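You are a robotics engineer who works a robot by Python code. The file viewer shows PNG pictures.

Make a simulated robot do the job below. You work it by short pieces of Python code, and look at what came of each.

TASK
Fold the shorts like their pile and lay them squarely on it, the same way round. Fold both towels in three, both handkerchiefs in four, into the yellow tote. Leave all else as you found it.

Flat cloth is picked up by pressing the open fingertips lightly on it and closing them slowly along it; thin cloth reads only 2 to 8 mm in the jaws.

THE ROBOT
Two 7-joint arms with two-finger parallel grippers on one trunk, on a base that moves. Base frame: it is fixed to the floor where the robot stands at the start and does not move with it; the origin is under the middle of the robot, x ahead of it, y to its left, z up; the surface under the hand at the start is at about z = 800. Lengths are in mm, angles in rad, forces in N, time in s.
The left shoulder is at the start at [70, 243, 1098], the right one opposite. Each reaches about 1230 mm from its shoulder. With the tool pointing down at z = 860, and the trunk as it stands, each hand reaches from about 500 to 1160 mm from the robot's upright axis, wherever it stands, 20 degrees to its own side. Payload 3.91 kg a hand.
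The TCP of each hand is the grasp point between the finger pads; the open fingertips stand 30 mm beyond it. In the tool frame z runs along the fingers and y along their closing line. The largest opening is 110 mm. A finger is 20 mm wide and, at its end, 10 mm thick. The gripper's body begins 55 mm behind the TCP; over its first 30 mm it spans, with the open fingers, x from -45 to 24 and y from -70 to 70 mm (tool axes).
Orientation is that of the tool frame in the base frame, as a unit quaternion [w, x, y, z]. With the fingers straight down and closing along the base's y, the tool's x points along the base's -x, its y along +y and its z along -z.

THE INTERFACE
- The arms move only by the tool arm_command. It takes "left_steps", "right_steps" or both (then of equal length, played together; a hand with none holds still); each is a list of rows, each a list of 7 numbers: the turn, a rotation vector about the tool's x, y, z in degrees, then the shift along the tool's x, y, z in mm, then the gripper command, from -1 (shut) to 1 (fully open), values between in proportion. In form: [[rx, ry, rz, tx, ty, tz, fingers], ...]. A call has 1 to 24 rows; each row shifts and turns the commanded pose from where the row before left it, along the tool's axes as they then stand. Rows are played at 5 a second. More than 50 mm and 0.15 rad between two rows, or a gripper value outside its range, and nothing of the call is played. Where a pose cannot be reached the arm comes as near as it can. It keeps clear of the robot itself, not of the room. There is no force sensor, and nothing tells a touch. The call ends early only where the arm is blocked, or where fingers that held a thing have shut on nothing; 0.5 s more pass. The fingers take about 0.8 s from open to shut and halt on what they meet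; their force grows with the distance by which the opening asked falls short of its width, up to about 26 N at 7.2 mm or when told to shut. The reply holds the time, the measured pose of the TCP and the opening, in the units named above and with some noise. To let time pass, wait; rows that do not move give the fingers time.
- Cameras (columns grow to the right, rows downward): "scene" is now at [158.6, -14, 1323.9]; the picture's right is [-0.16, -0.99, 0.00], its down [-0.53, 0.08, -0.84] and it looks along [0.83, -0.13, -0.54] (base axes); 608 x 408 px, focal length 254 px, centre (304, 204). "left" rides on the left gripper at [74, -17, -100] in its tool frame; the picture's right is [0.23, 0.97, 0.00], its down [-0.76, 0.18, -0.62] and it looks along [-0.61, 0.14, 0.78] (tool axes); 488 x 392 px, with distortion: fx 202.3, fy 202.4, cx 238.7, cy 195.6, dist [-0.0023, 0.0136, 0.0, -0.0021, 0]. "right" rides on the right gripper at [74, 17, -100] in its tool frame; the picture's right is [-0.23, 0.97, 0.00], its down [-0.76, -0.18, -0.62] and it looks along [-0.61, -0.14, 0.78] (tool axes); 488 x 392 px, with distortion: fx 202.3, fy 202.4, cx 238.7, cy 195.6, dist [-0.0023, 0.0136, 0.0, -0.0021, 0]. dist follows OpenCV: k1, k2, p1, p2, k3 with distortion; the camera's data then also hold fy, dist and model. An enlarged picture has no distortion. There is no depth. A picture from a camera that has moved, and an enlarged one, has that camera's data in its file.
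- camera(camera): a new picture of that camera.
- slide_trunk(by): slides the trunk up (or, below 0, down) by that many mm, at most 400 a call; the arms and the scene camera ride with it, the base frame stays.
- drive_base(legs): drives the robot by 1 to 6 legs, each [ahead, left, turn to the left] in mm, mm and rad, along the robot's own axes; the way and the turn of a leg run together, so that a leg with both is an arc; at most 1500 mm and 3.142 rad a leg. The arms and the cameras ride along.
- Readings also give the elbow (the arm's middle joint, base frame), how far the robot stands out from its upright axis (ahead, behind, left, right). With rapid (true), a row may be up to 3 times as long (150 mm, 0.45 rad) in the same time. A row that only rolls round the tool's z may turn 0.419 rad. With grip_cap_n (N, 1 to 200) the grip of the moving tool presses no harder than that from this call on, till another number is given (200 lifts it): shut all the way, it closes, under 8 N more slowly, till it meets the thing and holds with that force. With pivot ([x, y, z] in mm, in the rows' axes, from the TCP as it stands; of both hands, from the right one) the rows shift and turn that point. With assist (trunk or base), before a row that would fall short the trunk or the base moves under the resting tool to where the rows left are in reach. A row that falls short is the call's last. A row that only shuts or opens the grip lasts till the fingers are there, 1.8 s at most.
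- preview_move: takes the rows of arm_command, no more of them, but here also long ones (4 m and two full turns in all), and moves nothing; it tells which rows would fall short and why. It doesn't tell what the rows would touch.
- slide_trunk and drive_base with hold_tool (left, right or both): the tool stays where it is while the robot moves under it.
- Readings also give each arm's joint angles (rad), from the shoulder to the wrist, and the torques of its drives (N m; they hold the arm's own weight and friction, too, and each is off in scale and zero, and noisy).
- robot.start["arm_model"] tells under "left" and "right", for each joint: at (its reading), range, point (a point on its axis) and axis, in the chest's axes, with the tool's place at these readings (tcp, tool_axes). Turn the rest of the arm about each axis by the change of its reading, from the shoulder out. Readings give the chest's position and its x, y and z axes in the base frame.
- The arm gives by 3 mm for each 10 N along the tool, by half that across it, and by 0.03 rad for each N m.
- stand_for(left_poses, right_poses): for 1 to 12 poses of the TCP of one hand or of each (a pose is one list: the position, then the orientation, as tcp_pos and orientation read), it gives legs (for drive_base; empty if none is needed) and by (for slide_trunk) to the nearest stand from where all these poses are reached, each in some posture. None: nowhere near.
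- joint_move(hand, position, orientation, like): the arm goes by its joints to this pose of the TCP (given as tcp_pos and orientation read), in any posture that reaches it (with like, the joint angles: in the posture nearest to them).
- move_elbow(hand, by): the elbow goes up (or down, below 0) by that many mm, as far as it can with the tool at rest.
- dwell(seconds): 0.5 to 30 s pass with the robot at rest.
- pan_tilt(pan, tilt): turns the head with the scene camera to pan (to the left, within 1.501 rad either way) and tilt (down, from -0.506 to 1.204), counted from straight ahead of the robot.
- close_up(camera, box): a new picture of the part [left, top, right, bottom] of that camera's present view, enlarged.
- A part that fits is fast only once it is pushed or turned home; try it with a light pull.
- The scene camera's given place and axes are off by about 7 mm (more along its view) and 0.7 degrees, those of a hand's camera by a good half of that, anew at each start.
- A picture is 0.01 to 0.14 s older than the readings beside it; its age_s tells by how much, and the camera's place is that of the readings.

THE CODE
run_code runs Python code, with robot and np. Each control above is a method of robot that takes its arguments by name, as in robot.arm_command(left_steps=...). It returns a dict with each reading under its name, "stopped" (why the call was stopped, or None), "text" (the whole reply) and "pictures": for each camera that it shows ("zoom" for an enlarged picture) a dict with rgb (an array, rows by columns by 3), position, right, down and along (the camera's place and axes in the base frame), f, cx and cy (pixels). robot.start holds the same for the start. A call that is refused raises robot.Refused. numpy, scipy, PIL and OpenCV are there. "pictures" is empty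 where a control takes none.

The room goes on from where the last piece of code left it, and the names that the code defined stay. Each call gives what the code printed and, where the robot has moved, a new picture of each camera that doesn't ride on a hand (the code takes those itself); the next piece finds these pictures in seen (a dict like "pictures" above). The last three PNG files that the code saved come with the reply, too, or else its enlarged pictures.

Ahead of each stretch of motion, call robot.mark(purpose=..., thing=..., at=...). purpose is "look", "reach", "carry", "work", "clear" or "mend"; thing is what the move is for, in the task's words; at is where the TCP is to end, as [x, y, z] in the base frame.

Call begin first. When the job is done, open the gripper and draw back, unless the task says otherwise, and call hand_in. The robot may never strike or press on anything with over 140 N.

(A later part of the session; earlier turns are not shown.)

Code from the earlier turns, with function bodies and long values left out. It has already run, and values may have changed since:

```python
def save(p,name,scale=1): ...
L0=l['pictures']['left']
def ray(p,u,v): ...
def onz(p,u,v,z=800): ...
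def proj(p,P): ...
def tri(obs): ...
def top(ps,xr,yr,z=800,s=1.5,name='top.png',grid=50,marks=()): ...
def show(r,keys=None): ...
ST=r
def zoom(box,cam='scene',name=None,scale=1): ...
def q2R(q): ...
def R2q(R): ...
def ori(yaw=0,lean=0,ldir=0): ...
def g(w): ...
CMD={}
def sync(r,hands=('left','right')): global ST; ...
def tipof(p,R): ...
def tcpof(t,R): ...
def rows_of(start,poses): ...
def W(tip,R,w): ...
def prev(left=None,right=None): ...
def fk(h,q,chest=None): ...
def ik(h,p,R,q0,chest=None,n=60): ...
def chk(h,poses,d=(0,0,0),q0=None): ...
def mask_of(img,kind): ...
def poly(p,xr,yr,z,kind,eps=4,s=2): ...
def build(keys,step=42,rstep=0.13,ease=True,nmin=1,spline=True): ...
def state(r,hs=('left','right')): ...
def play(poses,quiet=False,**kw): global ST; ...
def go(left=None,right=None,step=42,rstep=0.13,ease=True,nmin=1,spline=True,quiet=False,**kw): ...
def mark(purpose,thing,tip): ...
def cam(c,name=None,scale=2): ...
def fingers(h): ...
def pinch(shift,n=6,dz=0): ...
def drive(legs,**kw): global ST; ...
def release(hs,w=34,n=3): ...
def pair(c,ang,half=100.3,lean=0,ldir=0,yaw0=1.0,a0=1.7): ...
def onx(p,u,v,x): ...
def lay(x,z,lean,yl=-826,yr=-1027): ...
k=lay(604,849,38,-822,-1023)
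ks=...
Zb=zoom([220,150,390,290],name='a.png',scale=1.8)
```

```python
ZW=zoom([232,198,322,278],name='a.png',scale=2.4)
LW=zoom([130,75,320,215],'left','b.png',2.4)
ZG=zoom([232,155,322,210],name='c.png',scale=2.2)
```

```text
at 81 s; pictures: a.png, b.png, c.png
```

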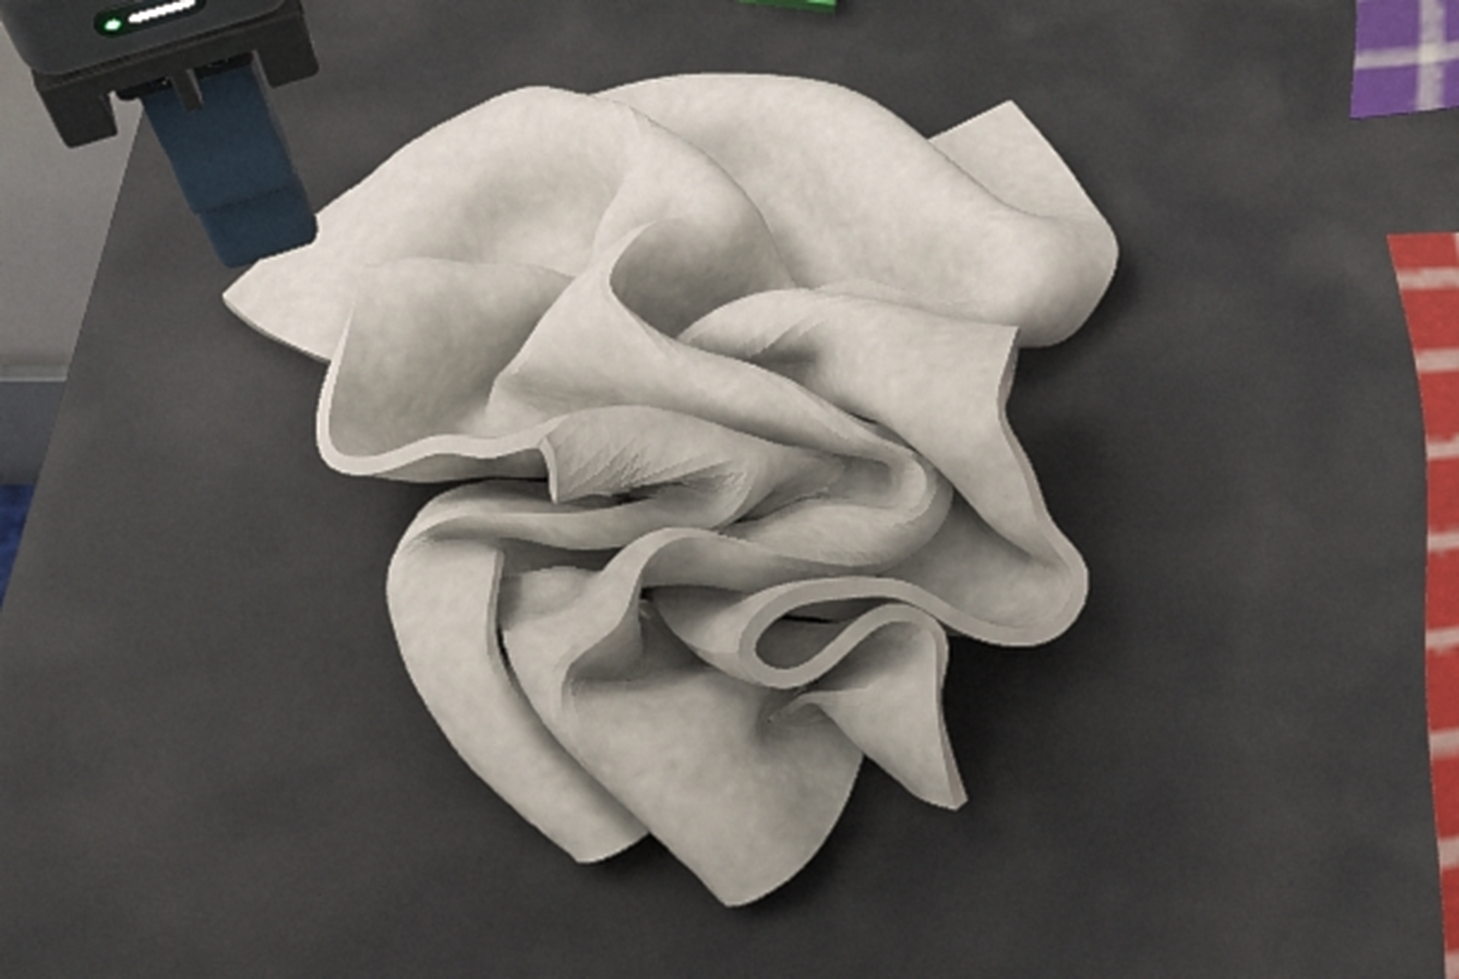

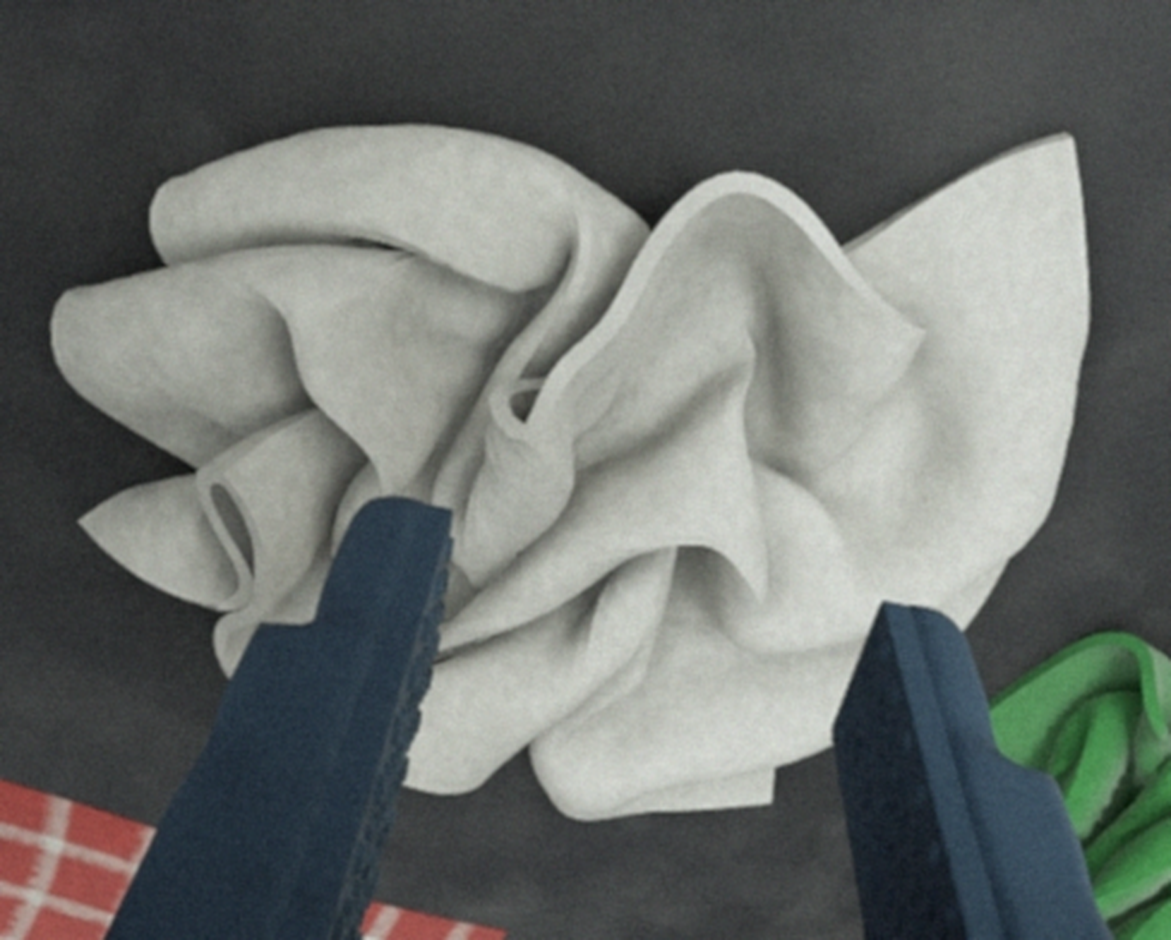

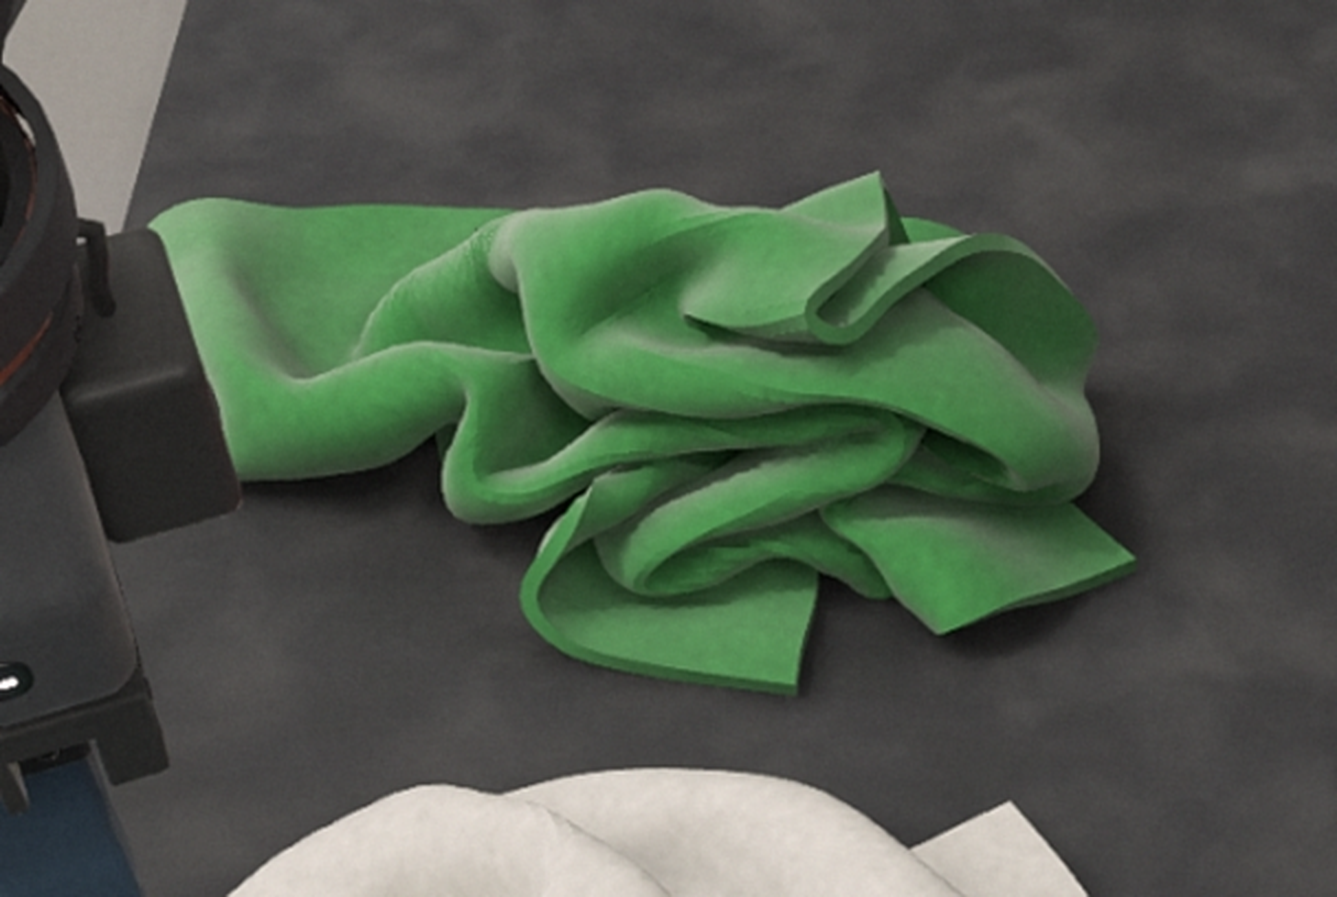

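```python
s=2.4
for nm,a,b in [('A',(224,297),(1071,133)),('B',(1010,100),(773,803)),('C',(960,808),(78,521)),('n1',(733,905),(53,320)),('n2',(588,862),(152,205)),('hem top',(553,500),(520,440))]:
    print(nm,tri([(ZW,a[0]/s,a[1]/s),(LW,b[0]/s,b[1]/s)]))
top(ZW,(620,960),(220,540),808,3,'a.png',20)
top(LW,(620,960),(220,540),808,3,'b.png',20)
top(L0,(620,960),(220,540),808,3,'c.png',20)
```

```text
A (array([827.71709931, 504.0397917 , 796.21178555]), [0.8, 0.8])
B (array([900.79319048, 282.21344738, 805.02952023]), [1.2, 1.2])
C (array([655.35443675, 288.08579616, 814.11468628]), [0.4, 0.4])
n1 (array([632.29317015, 339.67326979, 811.36443607]), [1.9, 1.9])
n2 (array([643.18046616, 375.99517803, 810.00591016]), [1.3, 1.3])
hem top (array([726.39765422, 387.92552247, 850.26236731]), [6.8, 6.8])
at 81 s; pictures: a.png, b.png, c.png
```

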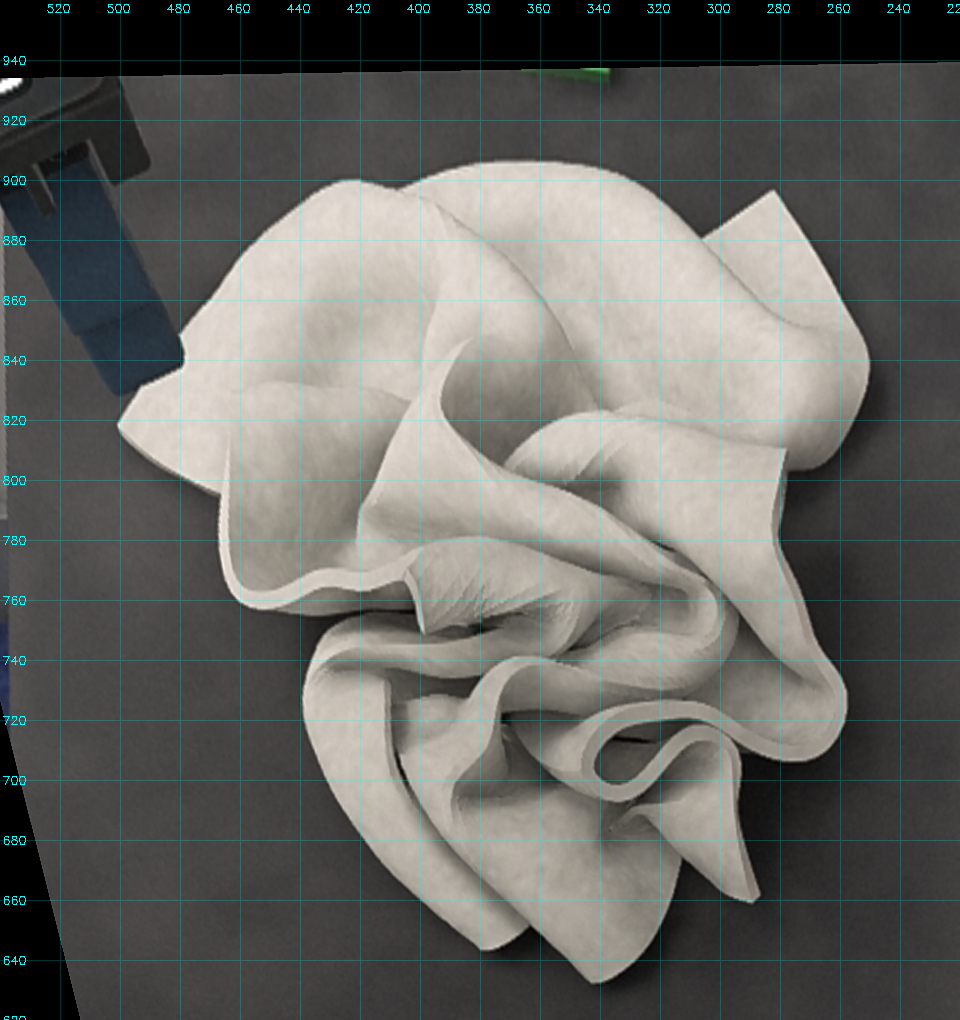

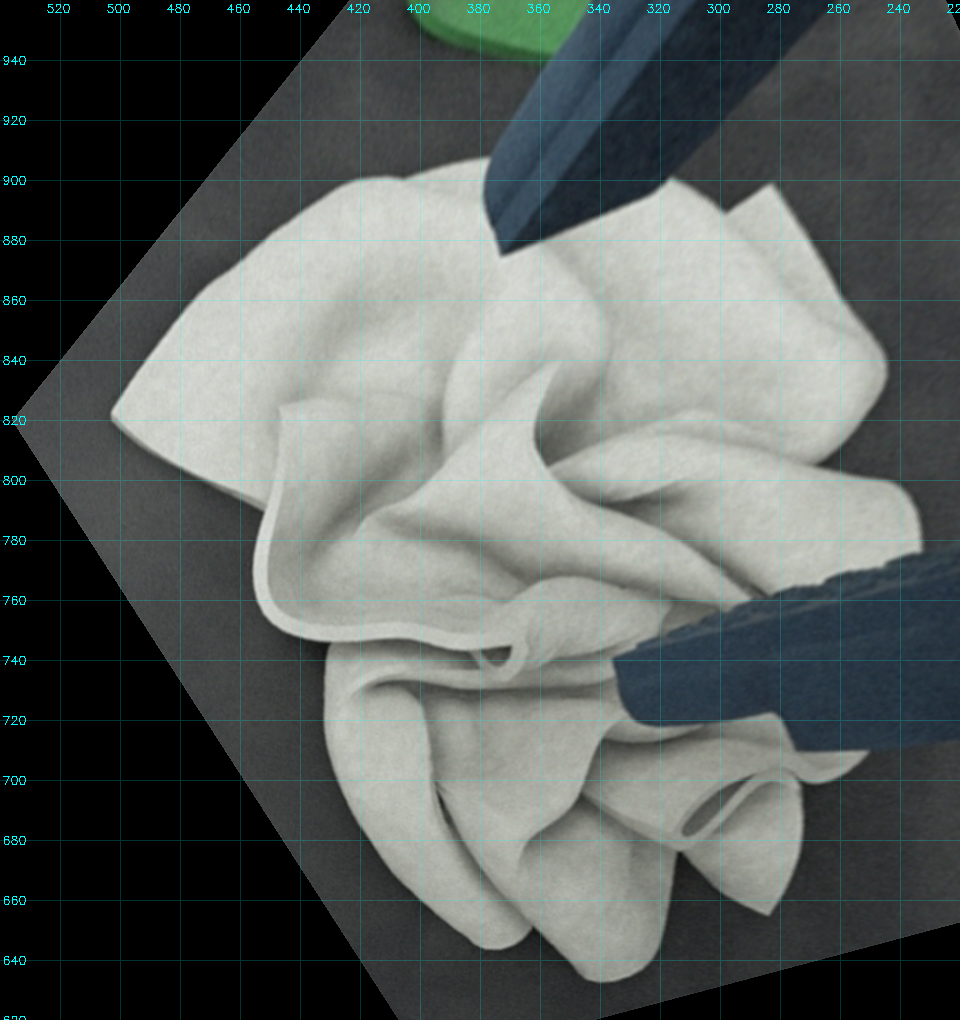

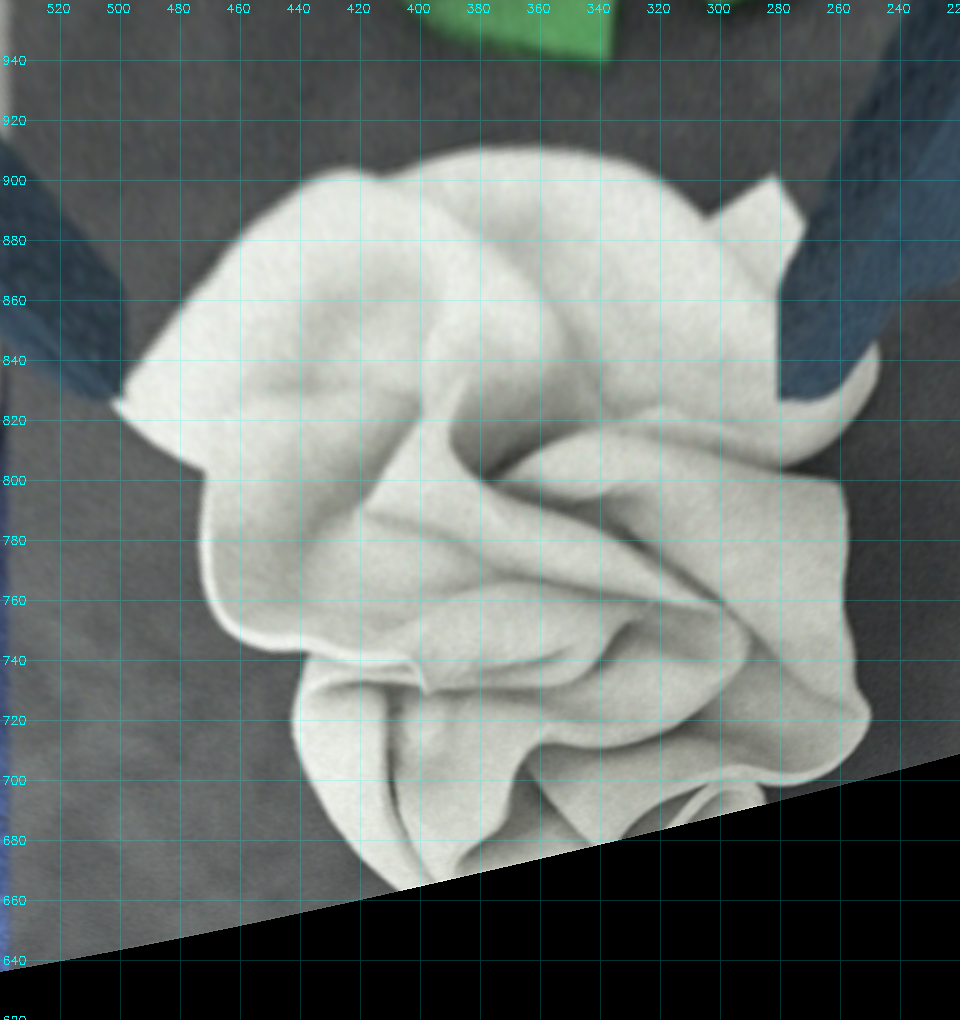

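```python
mark('reach','white towel',[884,286,800])
Lk=[W([820,478,900],ori(-40),30),W([836,480,850],ori(-37),26)]
Rk=[W([870,265,910],ori(-56),30),W([886,290,850],ori(-55),22)]
prev(Lk,Rk)
go(left=Lk,right=Rk,step=36)
Rp=cam('right');Lp=cam('left')
top(Lp,(760,900),(420,560),805,5,'a.png',20,fingers('left'))
top(Rp,(810,950),(220,360),805,5,'b.png',20,fingers('right'))
save(Rp,'c.png',2)
```

```text
every row is in reach
t 83.0 rows 9
left tip [835.5 479.3 849.9] off cmd [-0.6 -0.7 -0.1] ang 0.004 w 25.6 q [ 1.15  0.84 -1.42  1.89  1.25 -1.5   0.38]
right tip [885.9 289.4 850. ] off cmd [-0.1 -0.5  0. ] ang 0.004 w 22.0 q [ 1.42  0.42 -1.74  1.64 -1.74  1.35 -0.91]
at 83 s; pictures: scene, a.png, b.png, c.png
```

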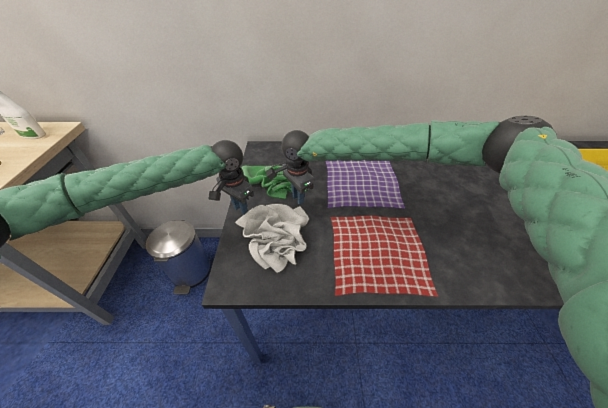

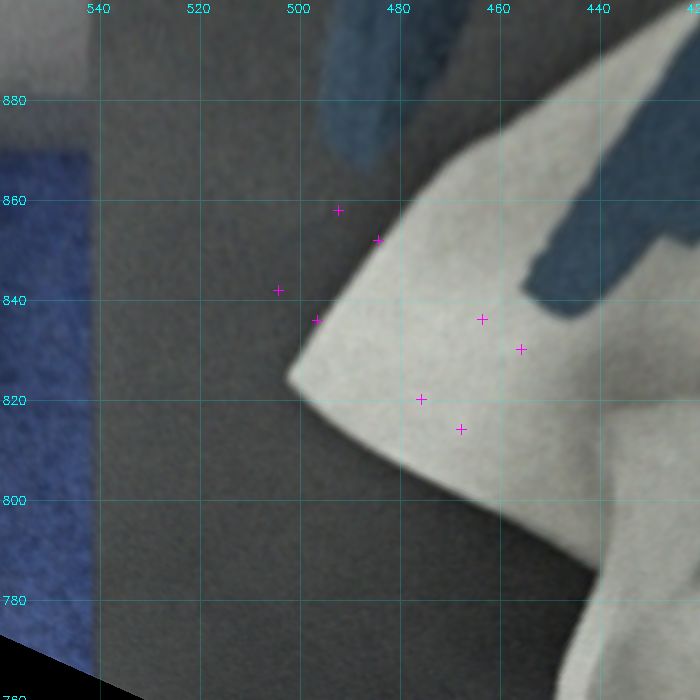

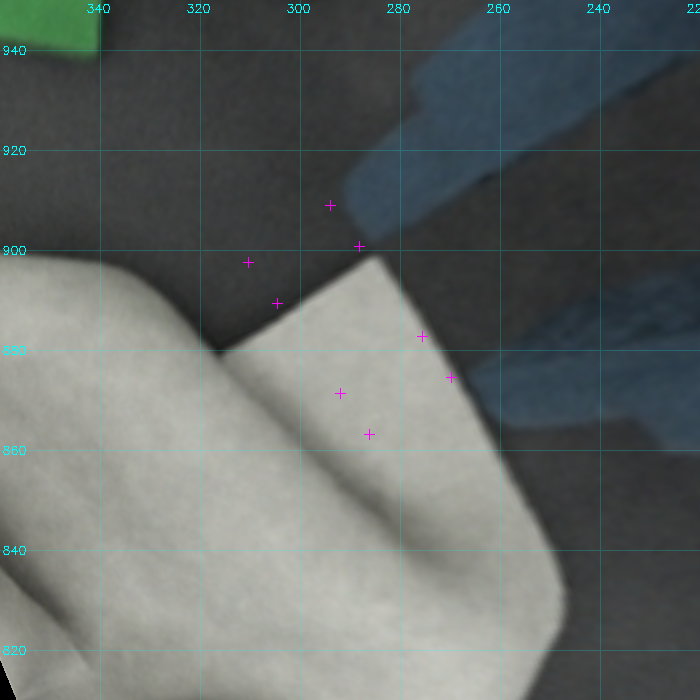

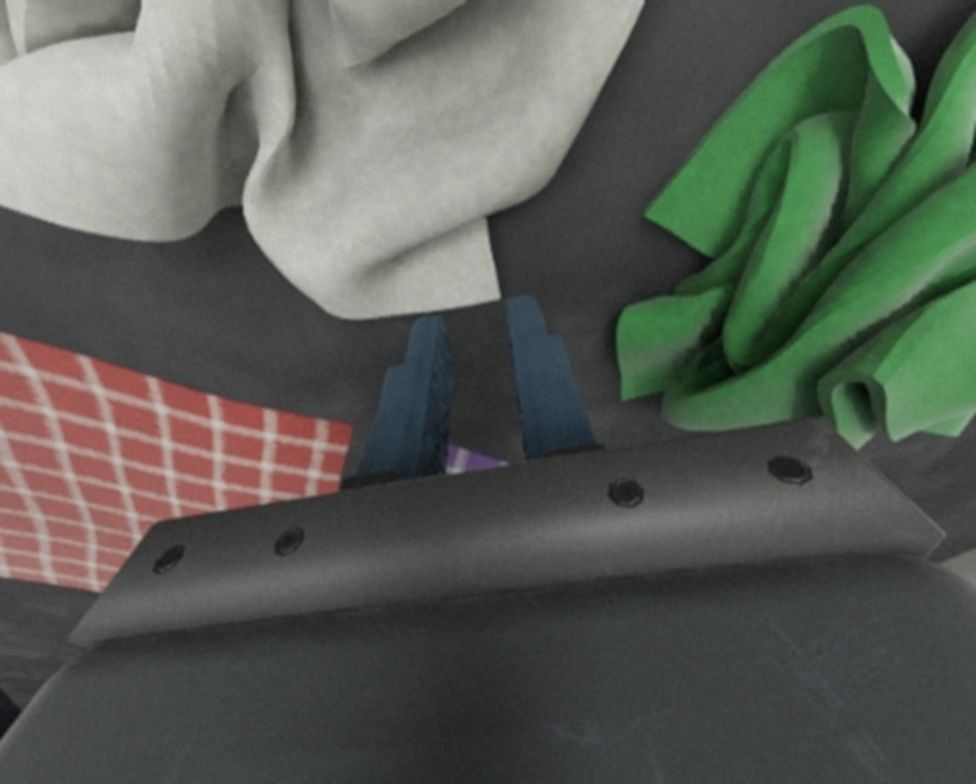

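```python
def pinch(shift,n=5,dz=0):
    poses={}
    for h,s in shift.items():
        p,R,w=CMD[h]; s=np.array([s[0],s[1],dz],float)
        ws=list(np.linspace(w,14,n)[1:])+[0,0,0]
        fr=list(np.linspace(0,0.75,n)[1:])+[1,1,1]
        poses[h]=[(p+s*f,R,x) for f,x in zip(fr,ws)]
    try: return play(poses)
    except RuntimeError:
        return play({h:[(CMD[h][0]+[0,0,-2],CMD[h][1],0)]*3 for h in shift})
go(left=[W([835,482,818],ori(-37),26),W([831,476.5,810],ori(-37),40),W([831,476.5,799],ori(-37),40)],
   right=[W([882.5,292,818],ori(-56),26),W([877,288.5,810],ori(-56),40),W([877,288.5,799],ori(-56),40)],step=10)
Rp=cam('right','a.png')
pinch({'left':(-5,-7),'right':(-7,-4.5)})
Rp=cam('right','c.png');Lp=cam('left','b.png')
```

```text
t 84.7 rows 6
left tip [830.9 475.7 803.2] off cmd [-0.1 -0.7  4.2] ang 0.003 w 39.4 q [ 1.11  0.83 -1.45  1.86  1.2  -1.44  0.37]
right tip [877.2 288.1 802.8] off cmd [ 0.3 -0.4  3.8] ang 0.002 w 40.0 q [ 1.38  0.41 -1.78  1.62 -1.77  1.29 -0.89]
t 86.2 rows 7
left tip [827.5 469.8 803.3] off cmd [1.3 0.2 4.3] ang 0.008 w 6.5 q [ 1.11  0.82 -1.45  1.87  1.19 -1.45  0.39]
right tip [870.9 284.5 802.8] off cmd [1.  0.4 3.8] ang 0.007 w 5.9 q [ 1.38  0.42 -1.78  1.64 -1.78  1.29 -0.88]
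at 86 s; pictures: scene, a.png, c.png, b.png
```

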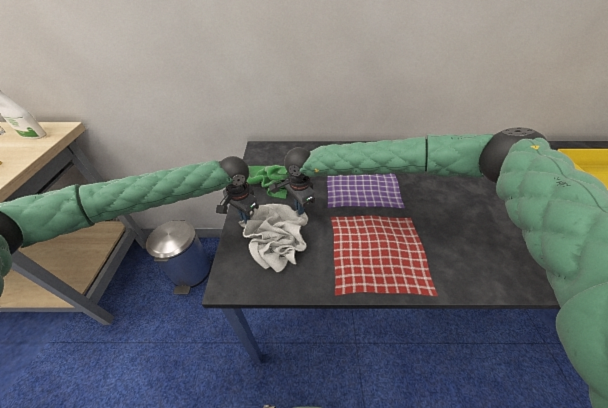

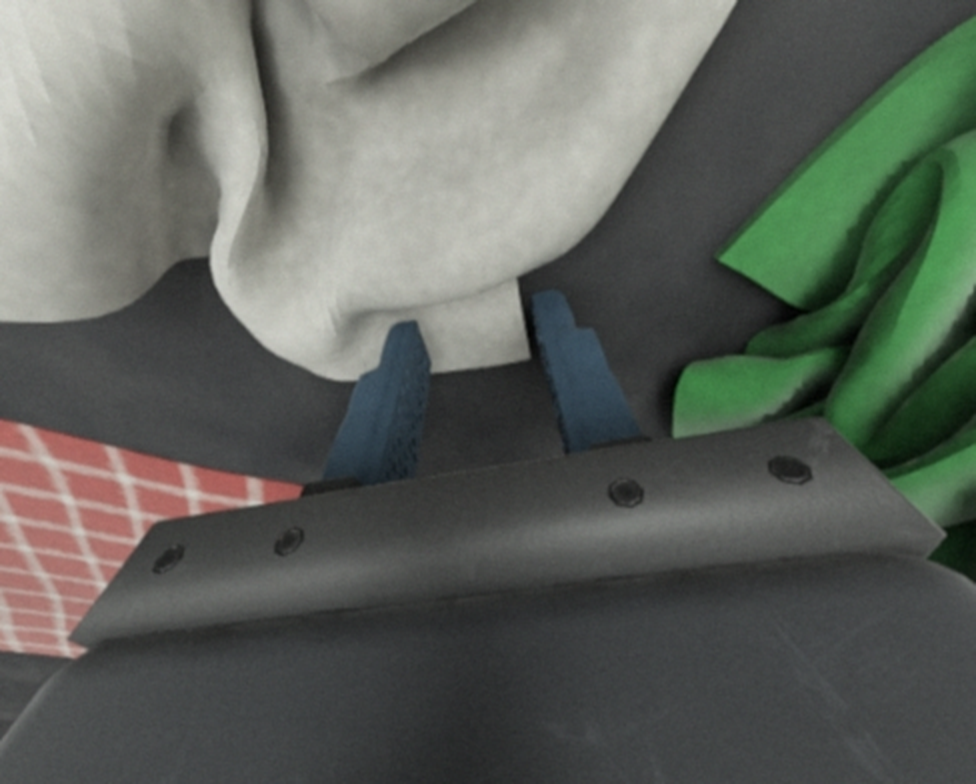

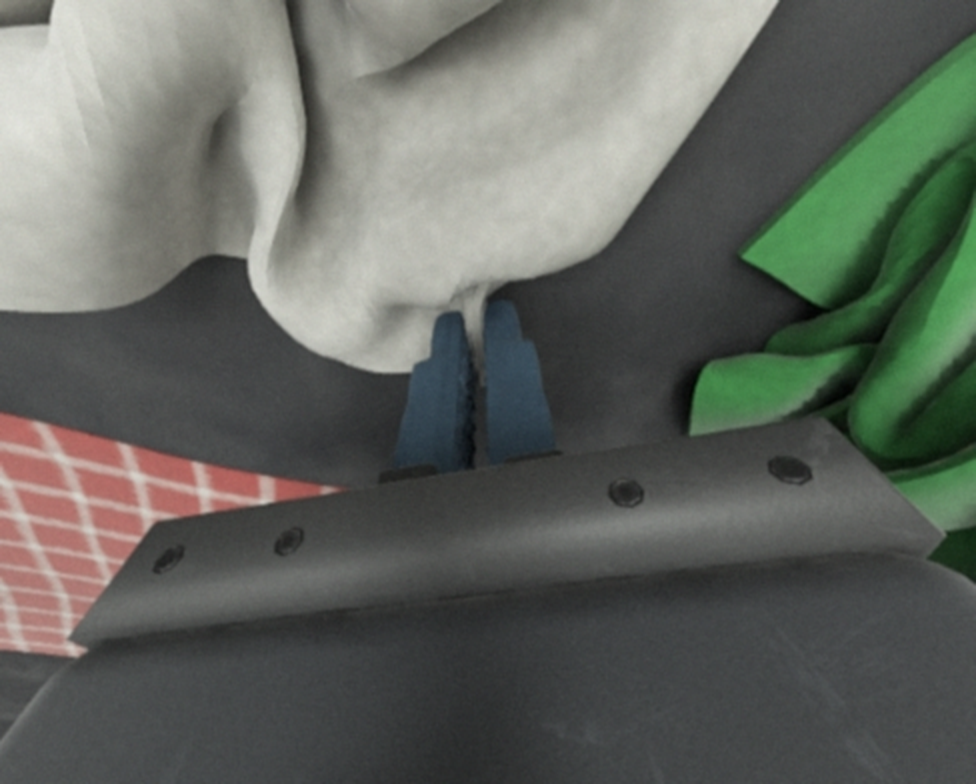

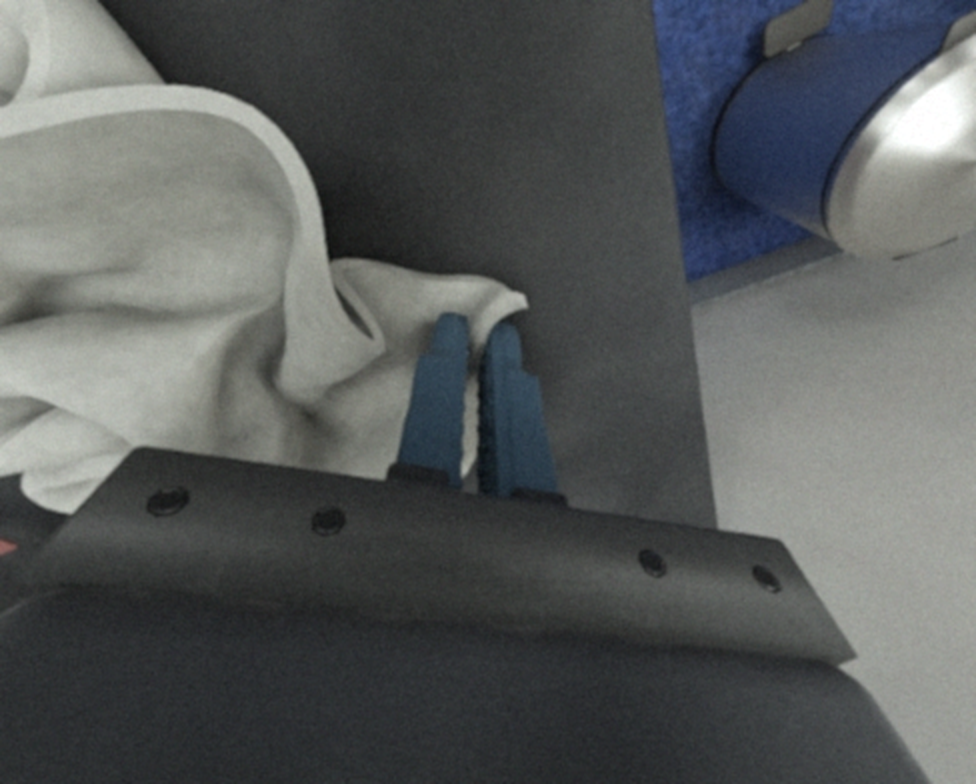

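```python
mark('carry','white towel',[830,265,1250])
Lk=[W([826,474,880],ori(-45),0),W([826,485,1060],ori(-75),0),W([830,492,1250],ori(-90),0)]
Rk=[W([868,280,880],ori(-60),0),W([845,270,1060],ori(-80),0),W([830,262,1250],ori(-90),0)]
prev(Lk,Rk)
go(left=Lk,right=Rk,step=36)
Zb=zoom([160,30,400,290],name='c.png',scale=1.8)
Rp=cam('right','a.png');Lp=cam('left','b.png')
```

```text
every row is in reach
t 89.3 rows 13
left tip [ 829.9  491.8 1249.6] off cmd [-0.1 -0.1 -0.4] ang 0.004 w 4.3 q [ 1.72  0.87 -1.36  1.91  1.76 -1.83 -0.51]
right tip [ 830.   261.1 1250.6] off cmd [ 0.  -0.9  0.6] ang 0.003 w 4.3 q [ 1.82  0.51 -1.49  1.81 -1.32  1.71 -0.23]
at 91 s; pictures: scene, c.png, a.png, b.png
```

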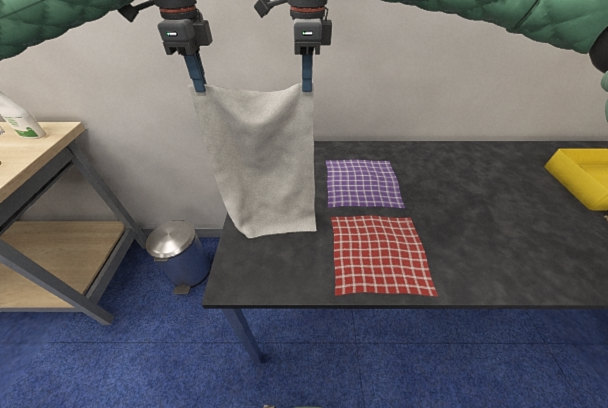

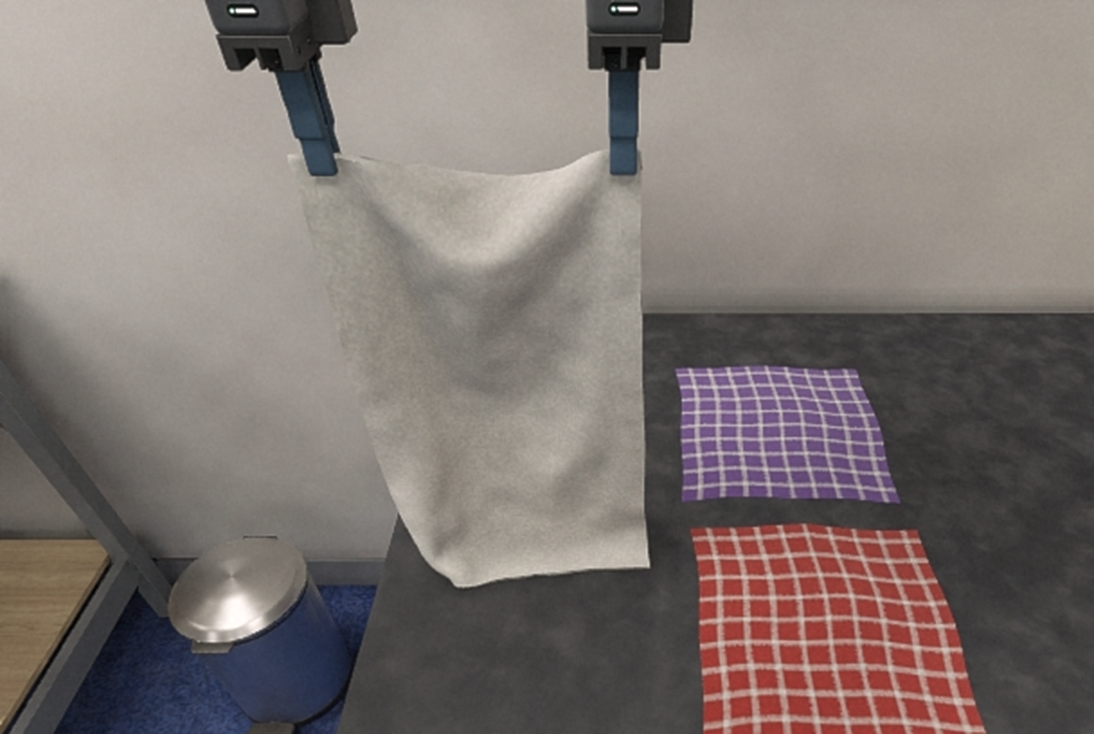

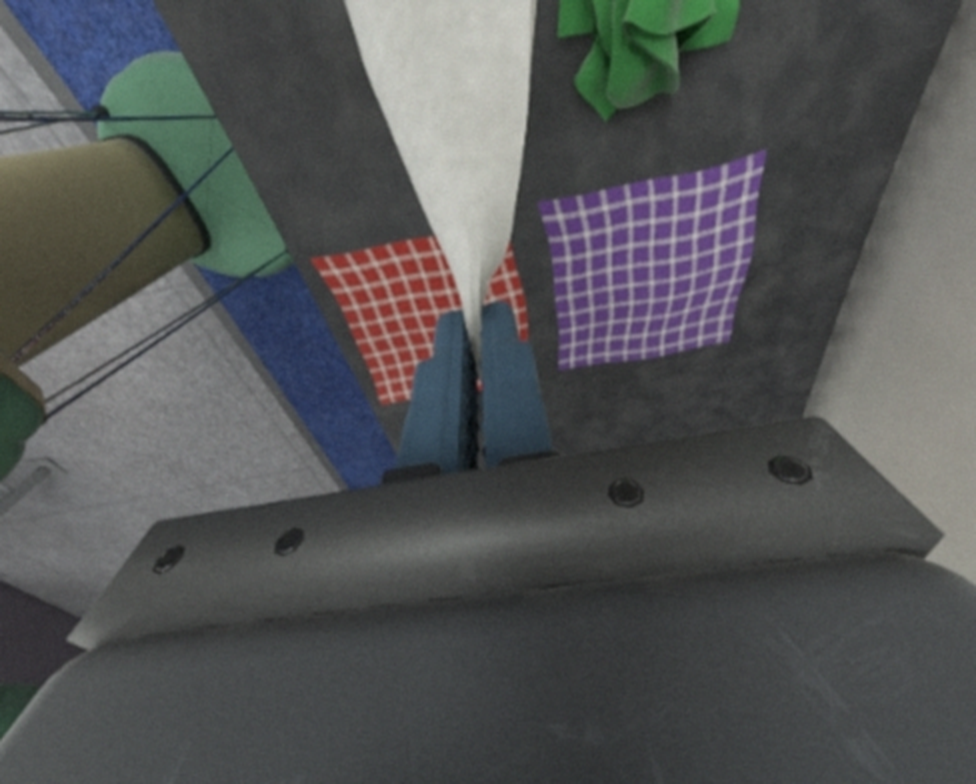

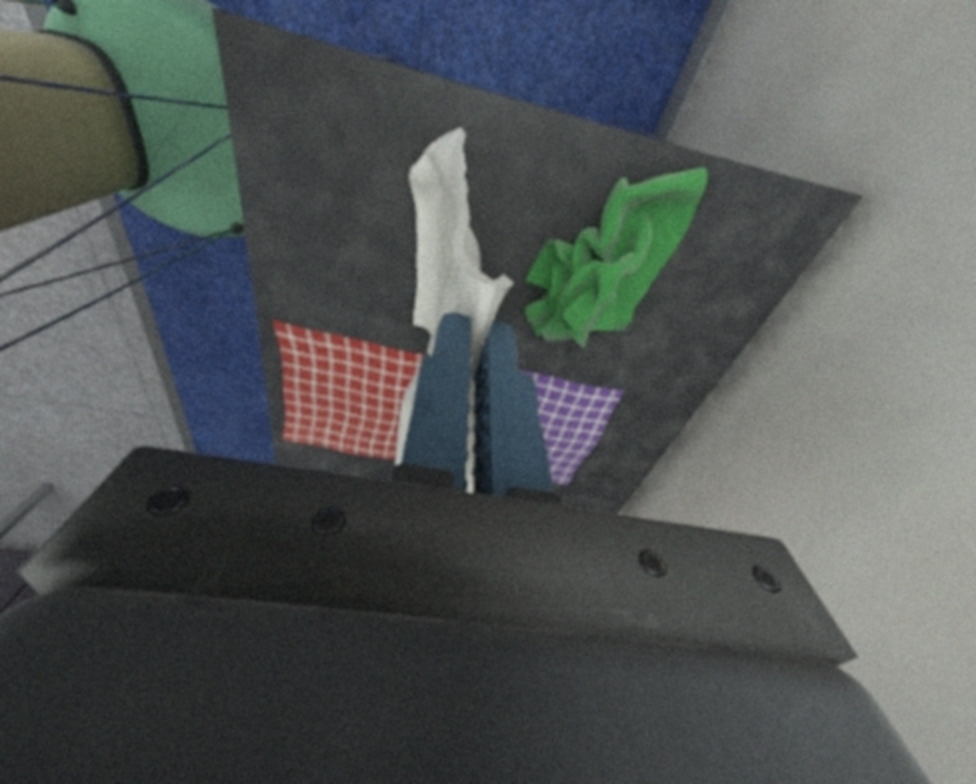

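```python
print([np.round(onz(Zb,u/1.8,v/1.8,803)) for u,v in [(460,587),(649,567),(410,530)]])
print([np.round(onz(Lp,u/2,v/2,803)) for u,v in [(410,175),(461,128),(416,325)]])
Lk=[W([830,500,1325],ori(-90),0)];Rk=[W([830,252,1325],ori(-90),0)]
prev(Lk,Rk)
go(left=Lk,right=Rk,step=26)
Zb=zoom([160,10,400,270],name='c.png',scale=1.8)
Rp=cam('right','a.png');Lp=cam('left','b.png')
```

```text
[array([757., 444., 803.]), array([789., 225., 803.]), array([842., 520., 803.])]
[array([756., 439., 803.]), array([809., 504., 803.]), array([793., 225., 803.])]
every row is in reach
t 93.0 rows 3
left tip [ 828.2  499.1 1326.1] off cmd [-1.8 -0.8  1.1] ang 0.005 w 4.3 q [ 1.9   0.86 -1.46  1.84  1.88 -1.84 -0.54]
right tip [ 828.3  250.1 1325.5] off cmd [-1.8 -1.9  0.5] ang 0.004 w 4.3 q [ 1.89  0.51 -1.44  1.76 -1.25  1.78 -0.26]
at 95 s; pictures: scene, c.png, a.png, b.png
```

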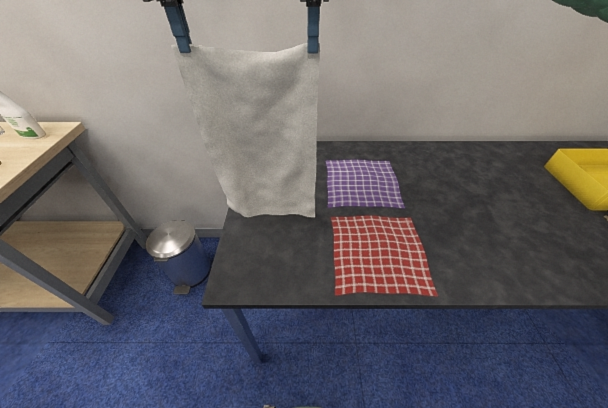

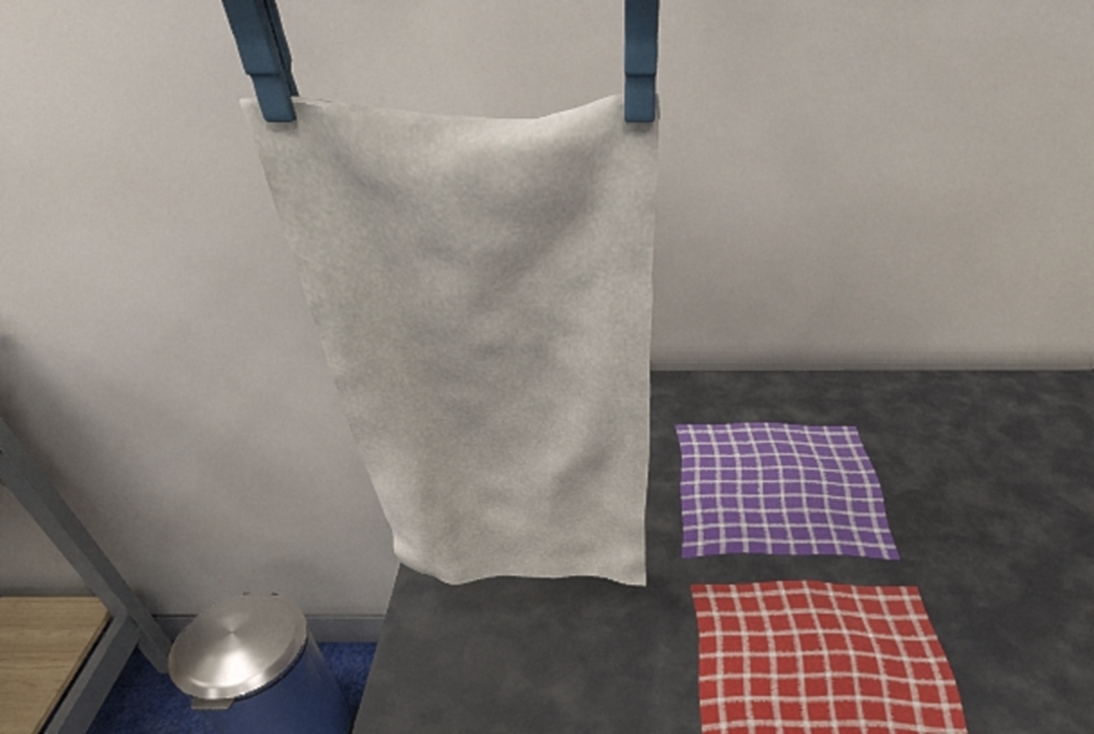

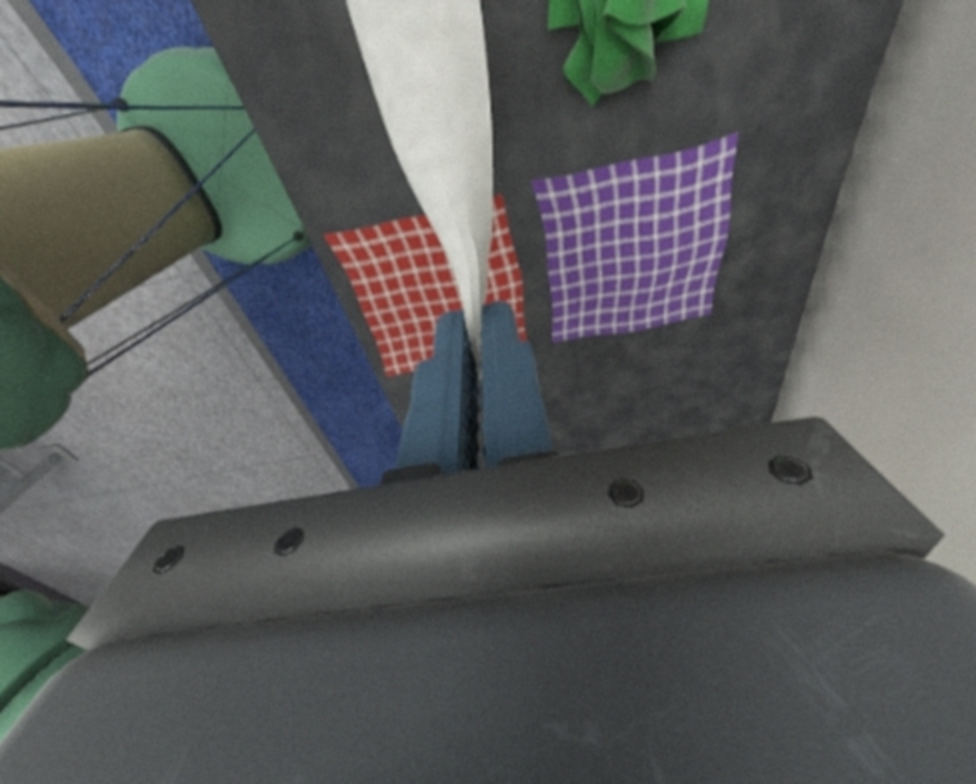

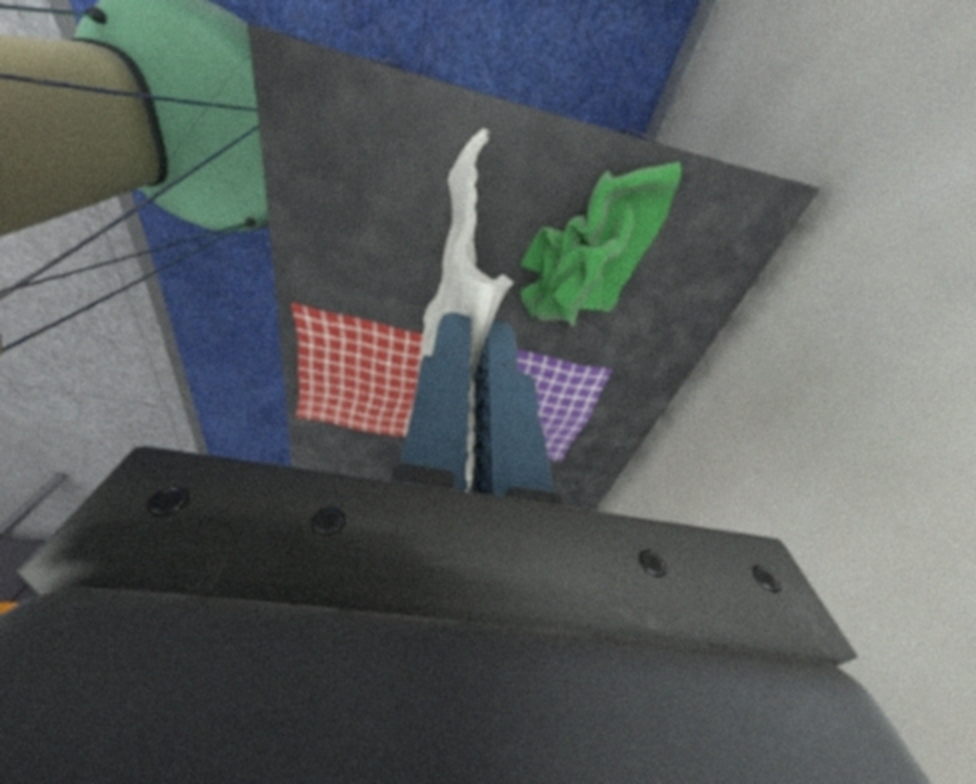

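```python
print(tri([(Zb,395/1.8,550/1.8),(Lp,486/2,129/2)]))
for x in (815,830,845):
    print(x,[np.round(onx(Zb,u/1.8,v/1.8,x)) for u,v in [(646,585),(450,583),(395,550),(240,100),(659,95),(280,122),(640,122),(535,119)]])
```

```text
(array([835.91915066, 518.60286471, 876.95575471]), [2.6, 2.6])
815 [array([815., 230., 843.]), array([815., 459., 842.]), array([815., 512., 898.]), array([ 815.,  519., 1337.]), array([ 815.,  237., 1342.]), array([ 815.,  496., 1324.]), array([ 815.,  250., 1326.]), array([ 815.,  321., 1327.])]
830 [array([830., 229., 826.]), array([830., 465., 825.]), array([830., 519., 882.]), array([ 830.,  526., 1334.]), array([ 830.,  237., 1338.]), array([ 830.,  503., 1320.]), array([ 830.,  249., 1322.]), array([ 830.,  323., 1323.])]
845 [array([845., 228., 808.]), array([845., 470., 807.]), array([845., 526., 866.]), array([ 845.,  533., 1330.]), array([ 845.,  236., 1334.]), array([ 845.,  509., 1316.]), array([ 845.,  249., 1317.]), array([ 845.,  325., 1319.])]
at 95 s; pictures: none, as the robot has not moved
```

```python
def drive_to(x,y,th=0.0,**kw):
    X,Y,H=ST['robot x, y, heading']; dx,dy=x-X,y-Y
    Hm=(H+th)/2
    return drive([[dx*np.cos(Hm)+dy*np.sin(Hm),-dx*np.sin(Hm)+dy*np.cos(Hm),th-H]],**kw)
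mark('carry','white towel',[840,-510,1325])
drive_to(150,-500)
Zb=zoom([160,10,400,270],name='c.png',scale=1.8)
Lp=cam('left','b.png')
```

```text
drive None [153.4, -502.4, 0.011] t 99.2
left tip [ 865.7 -264.  1326.6] off cmd [0. 0. 0.] ang 0.0 w 4.3 q [ 1.91  0.86 -1.46  1.84  1.88 -1.85 -0.55]
right tip [ 864.4 -512.7 1325.4] off cmd [0. 0. 0.] ang 0.0 w 4.3 q [ 1.89  0.51 -1.44  1.76 -1.25  1.78 -0.26]
at 101 s; pictures: scene, c.png, b.png
```

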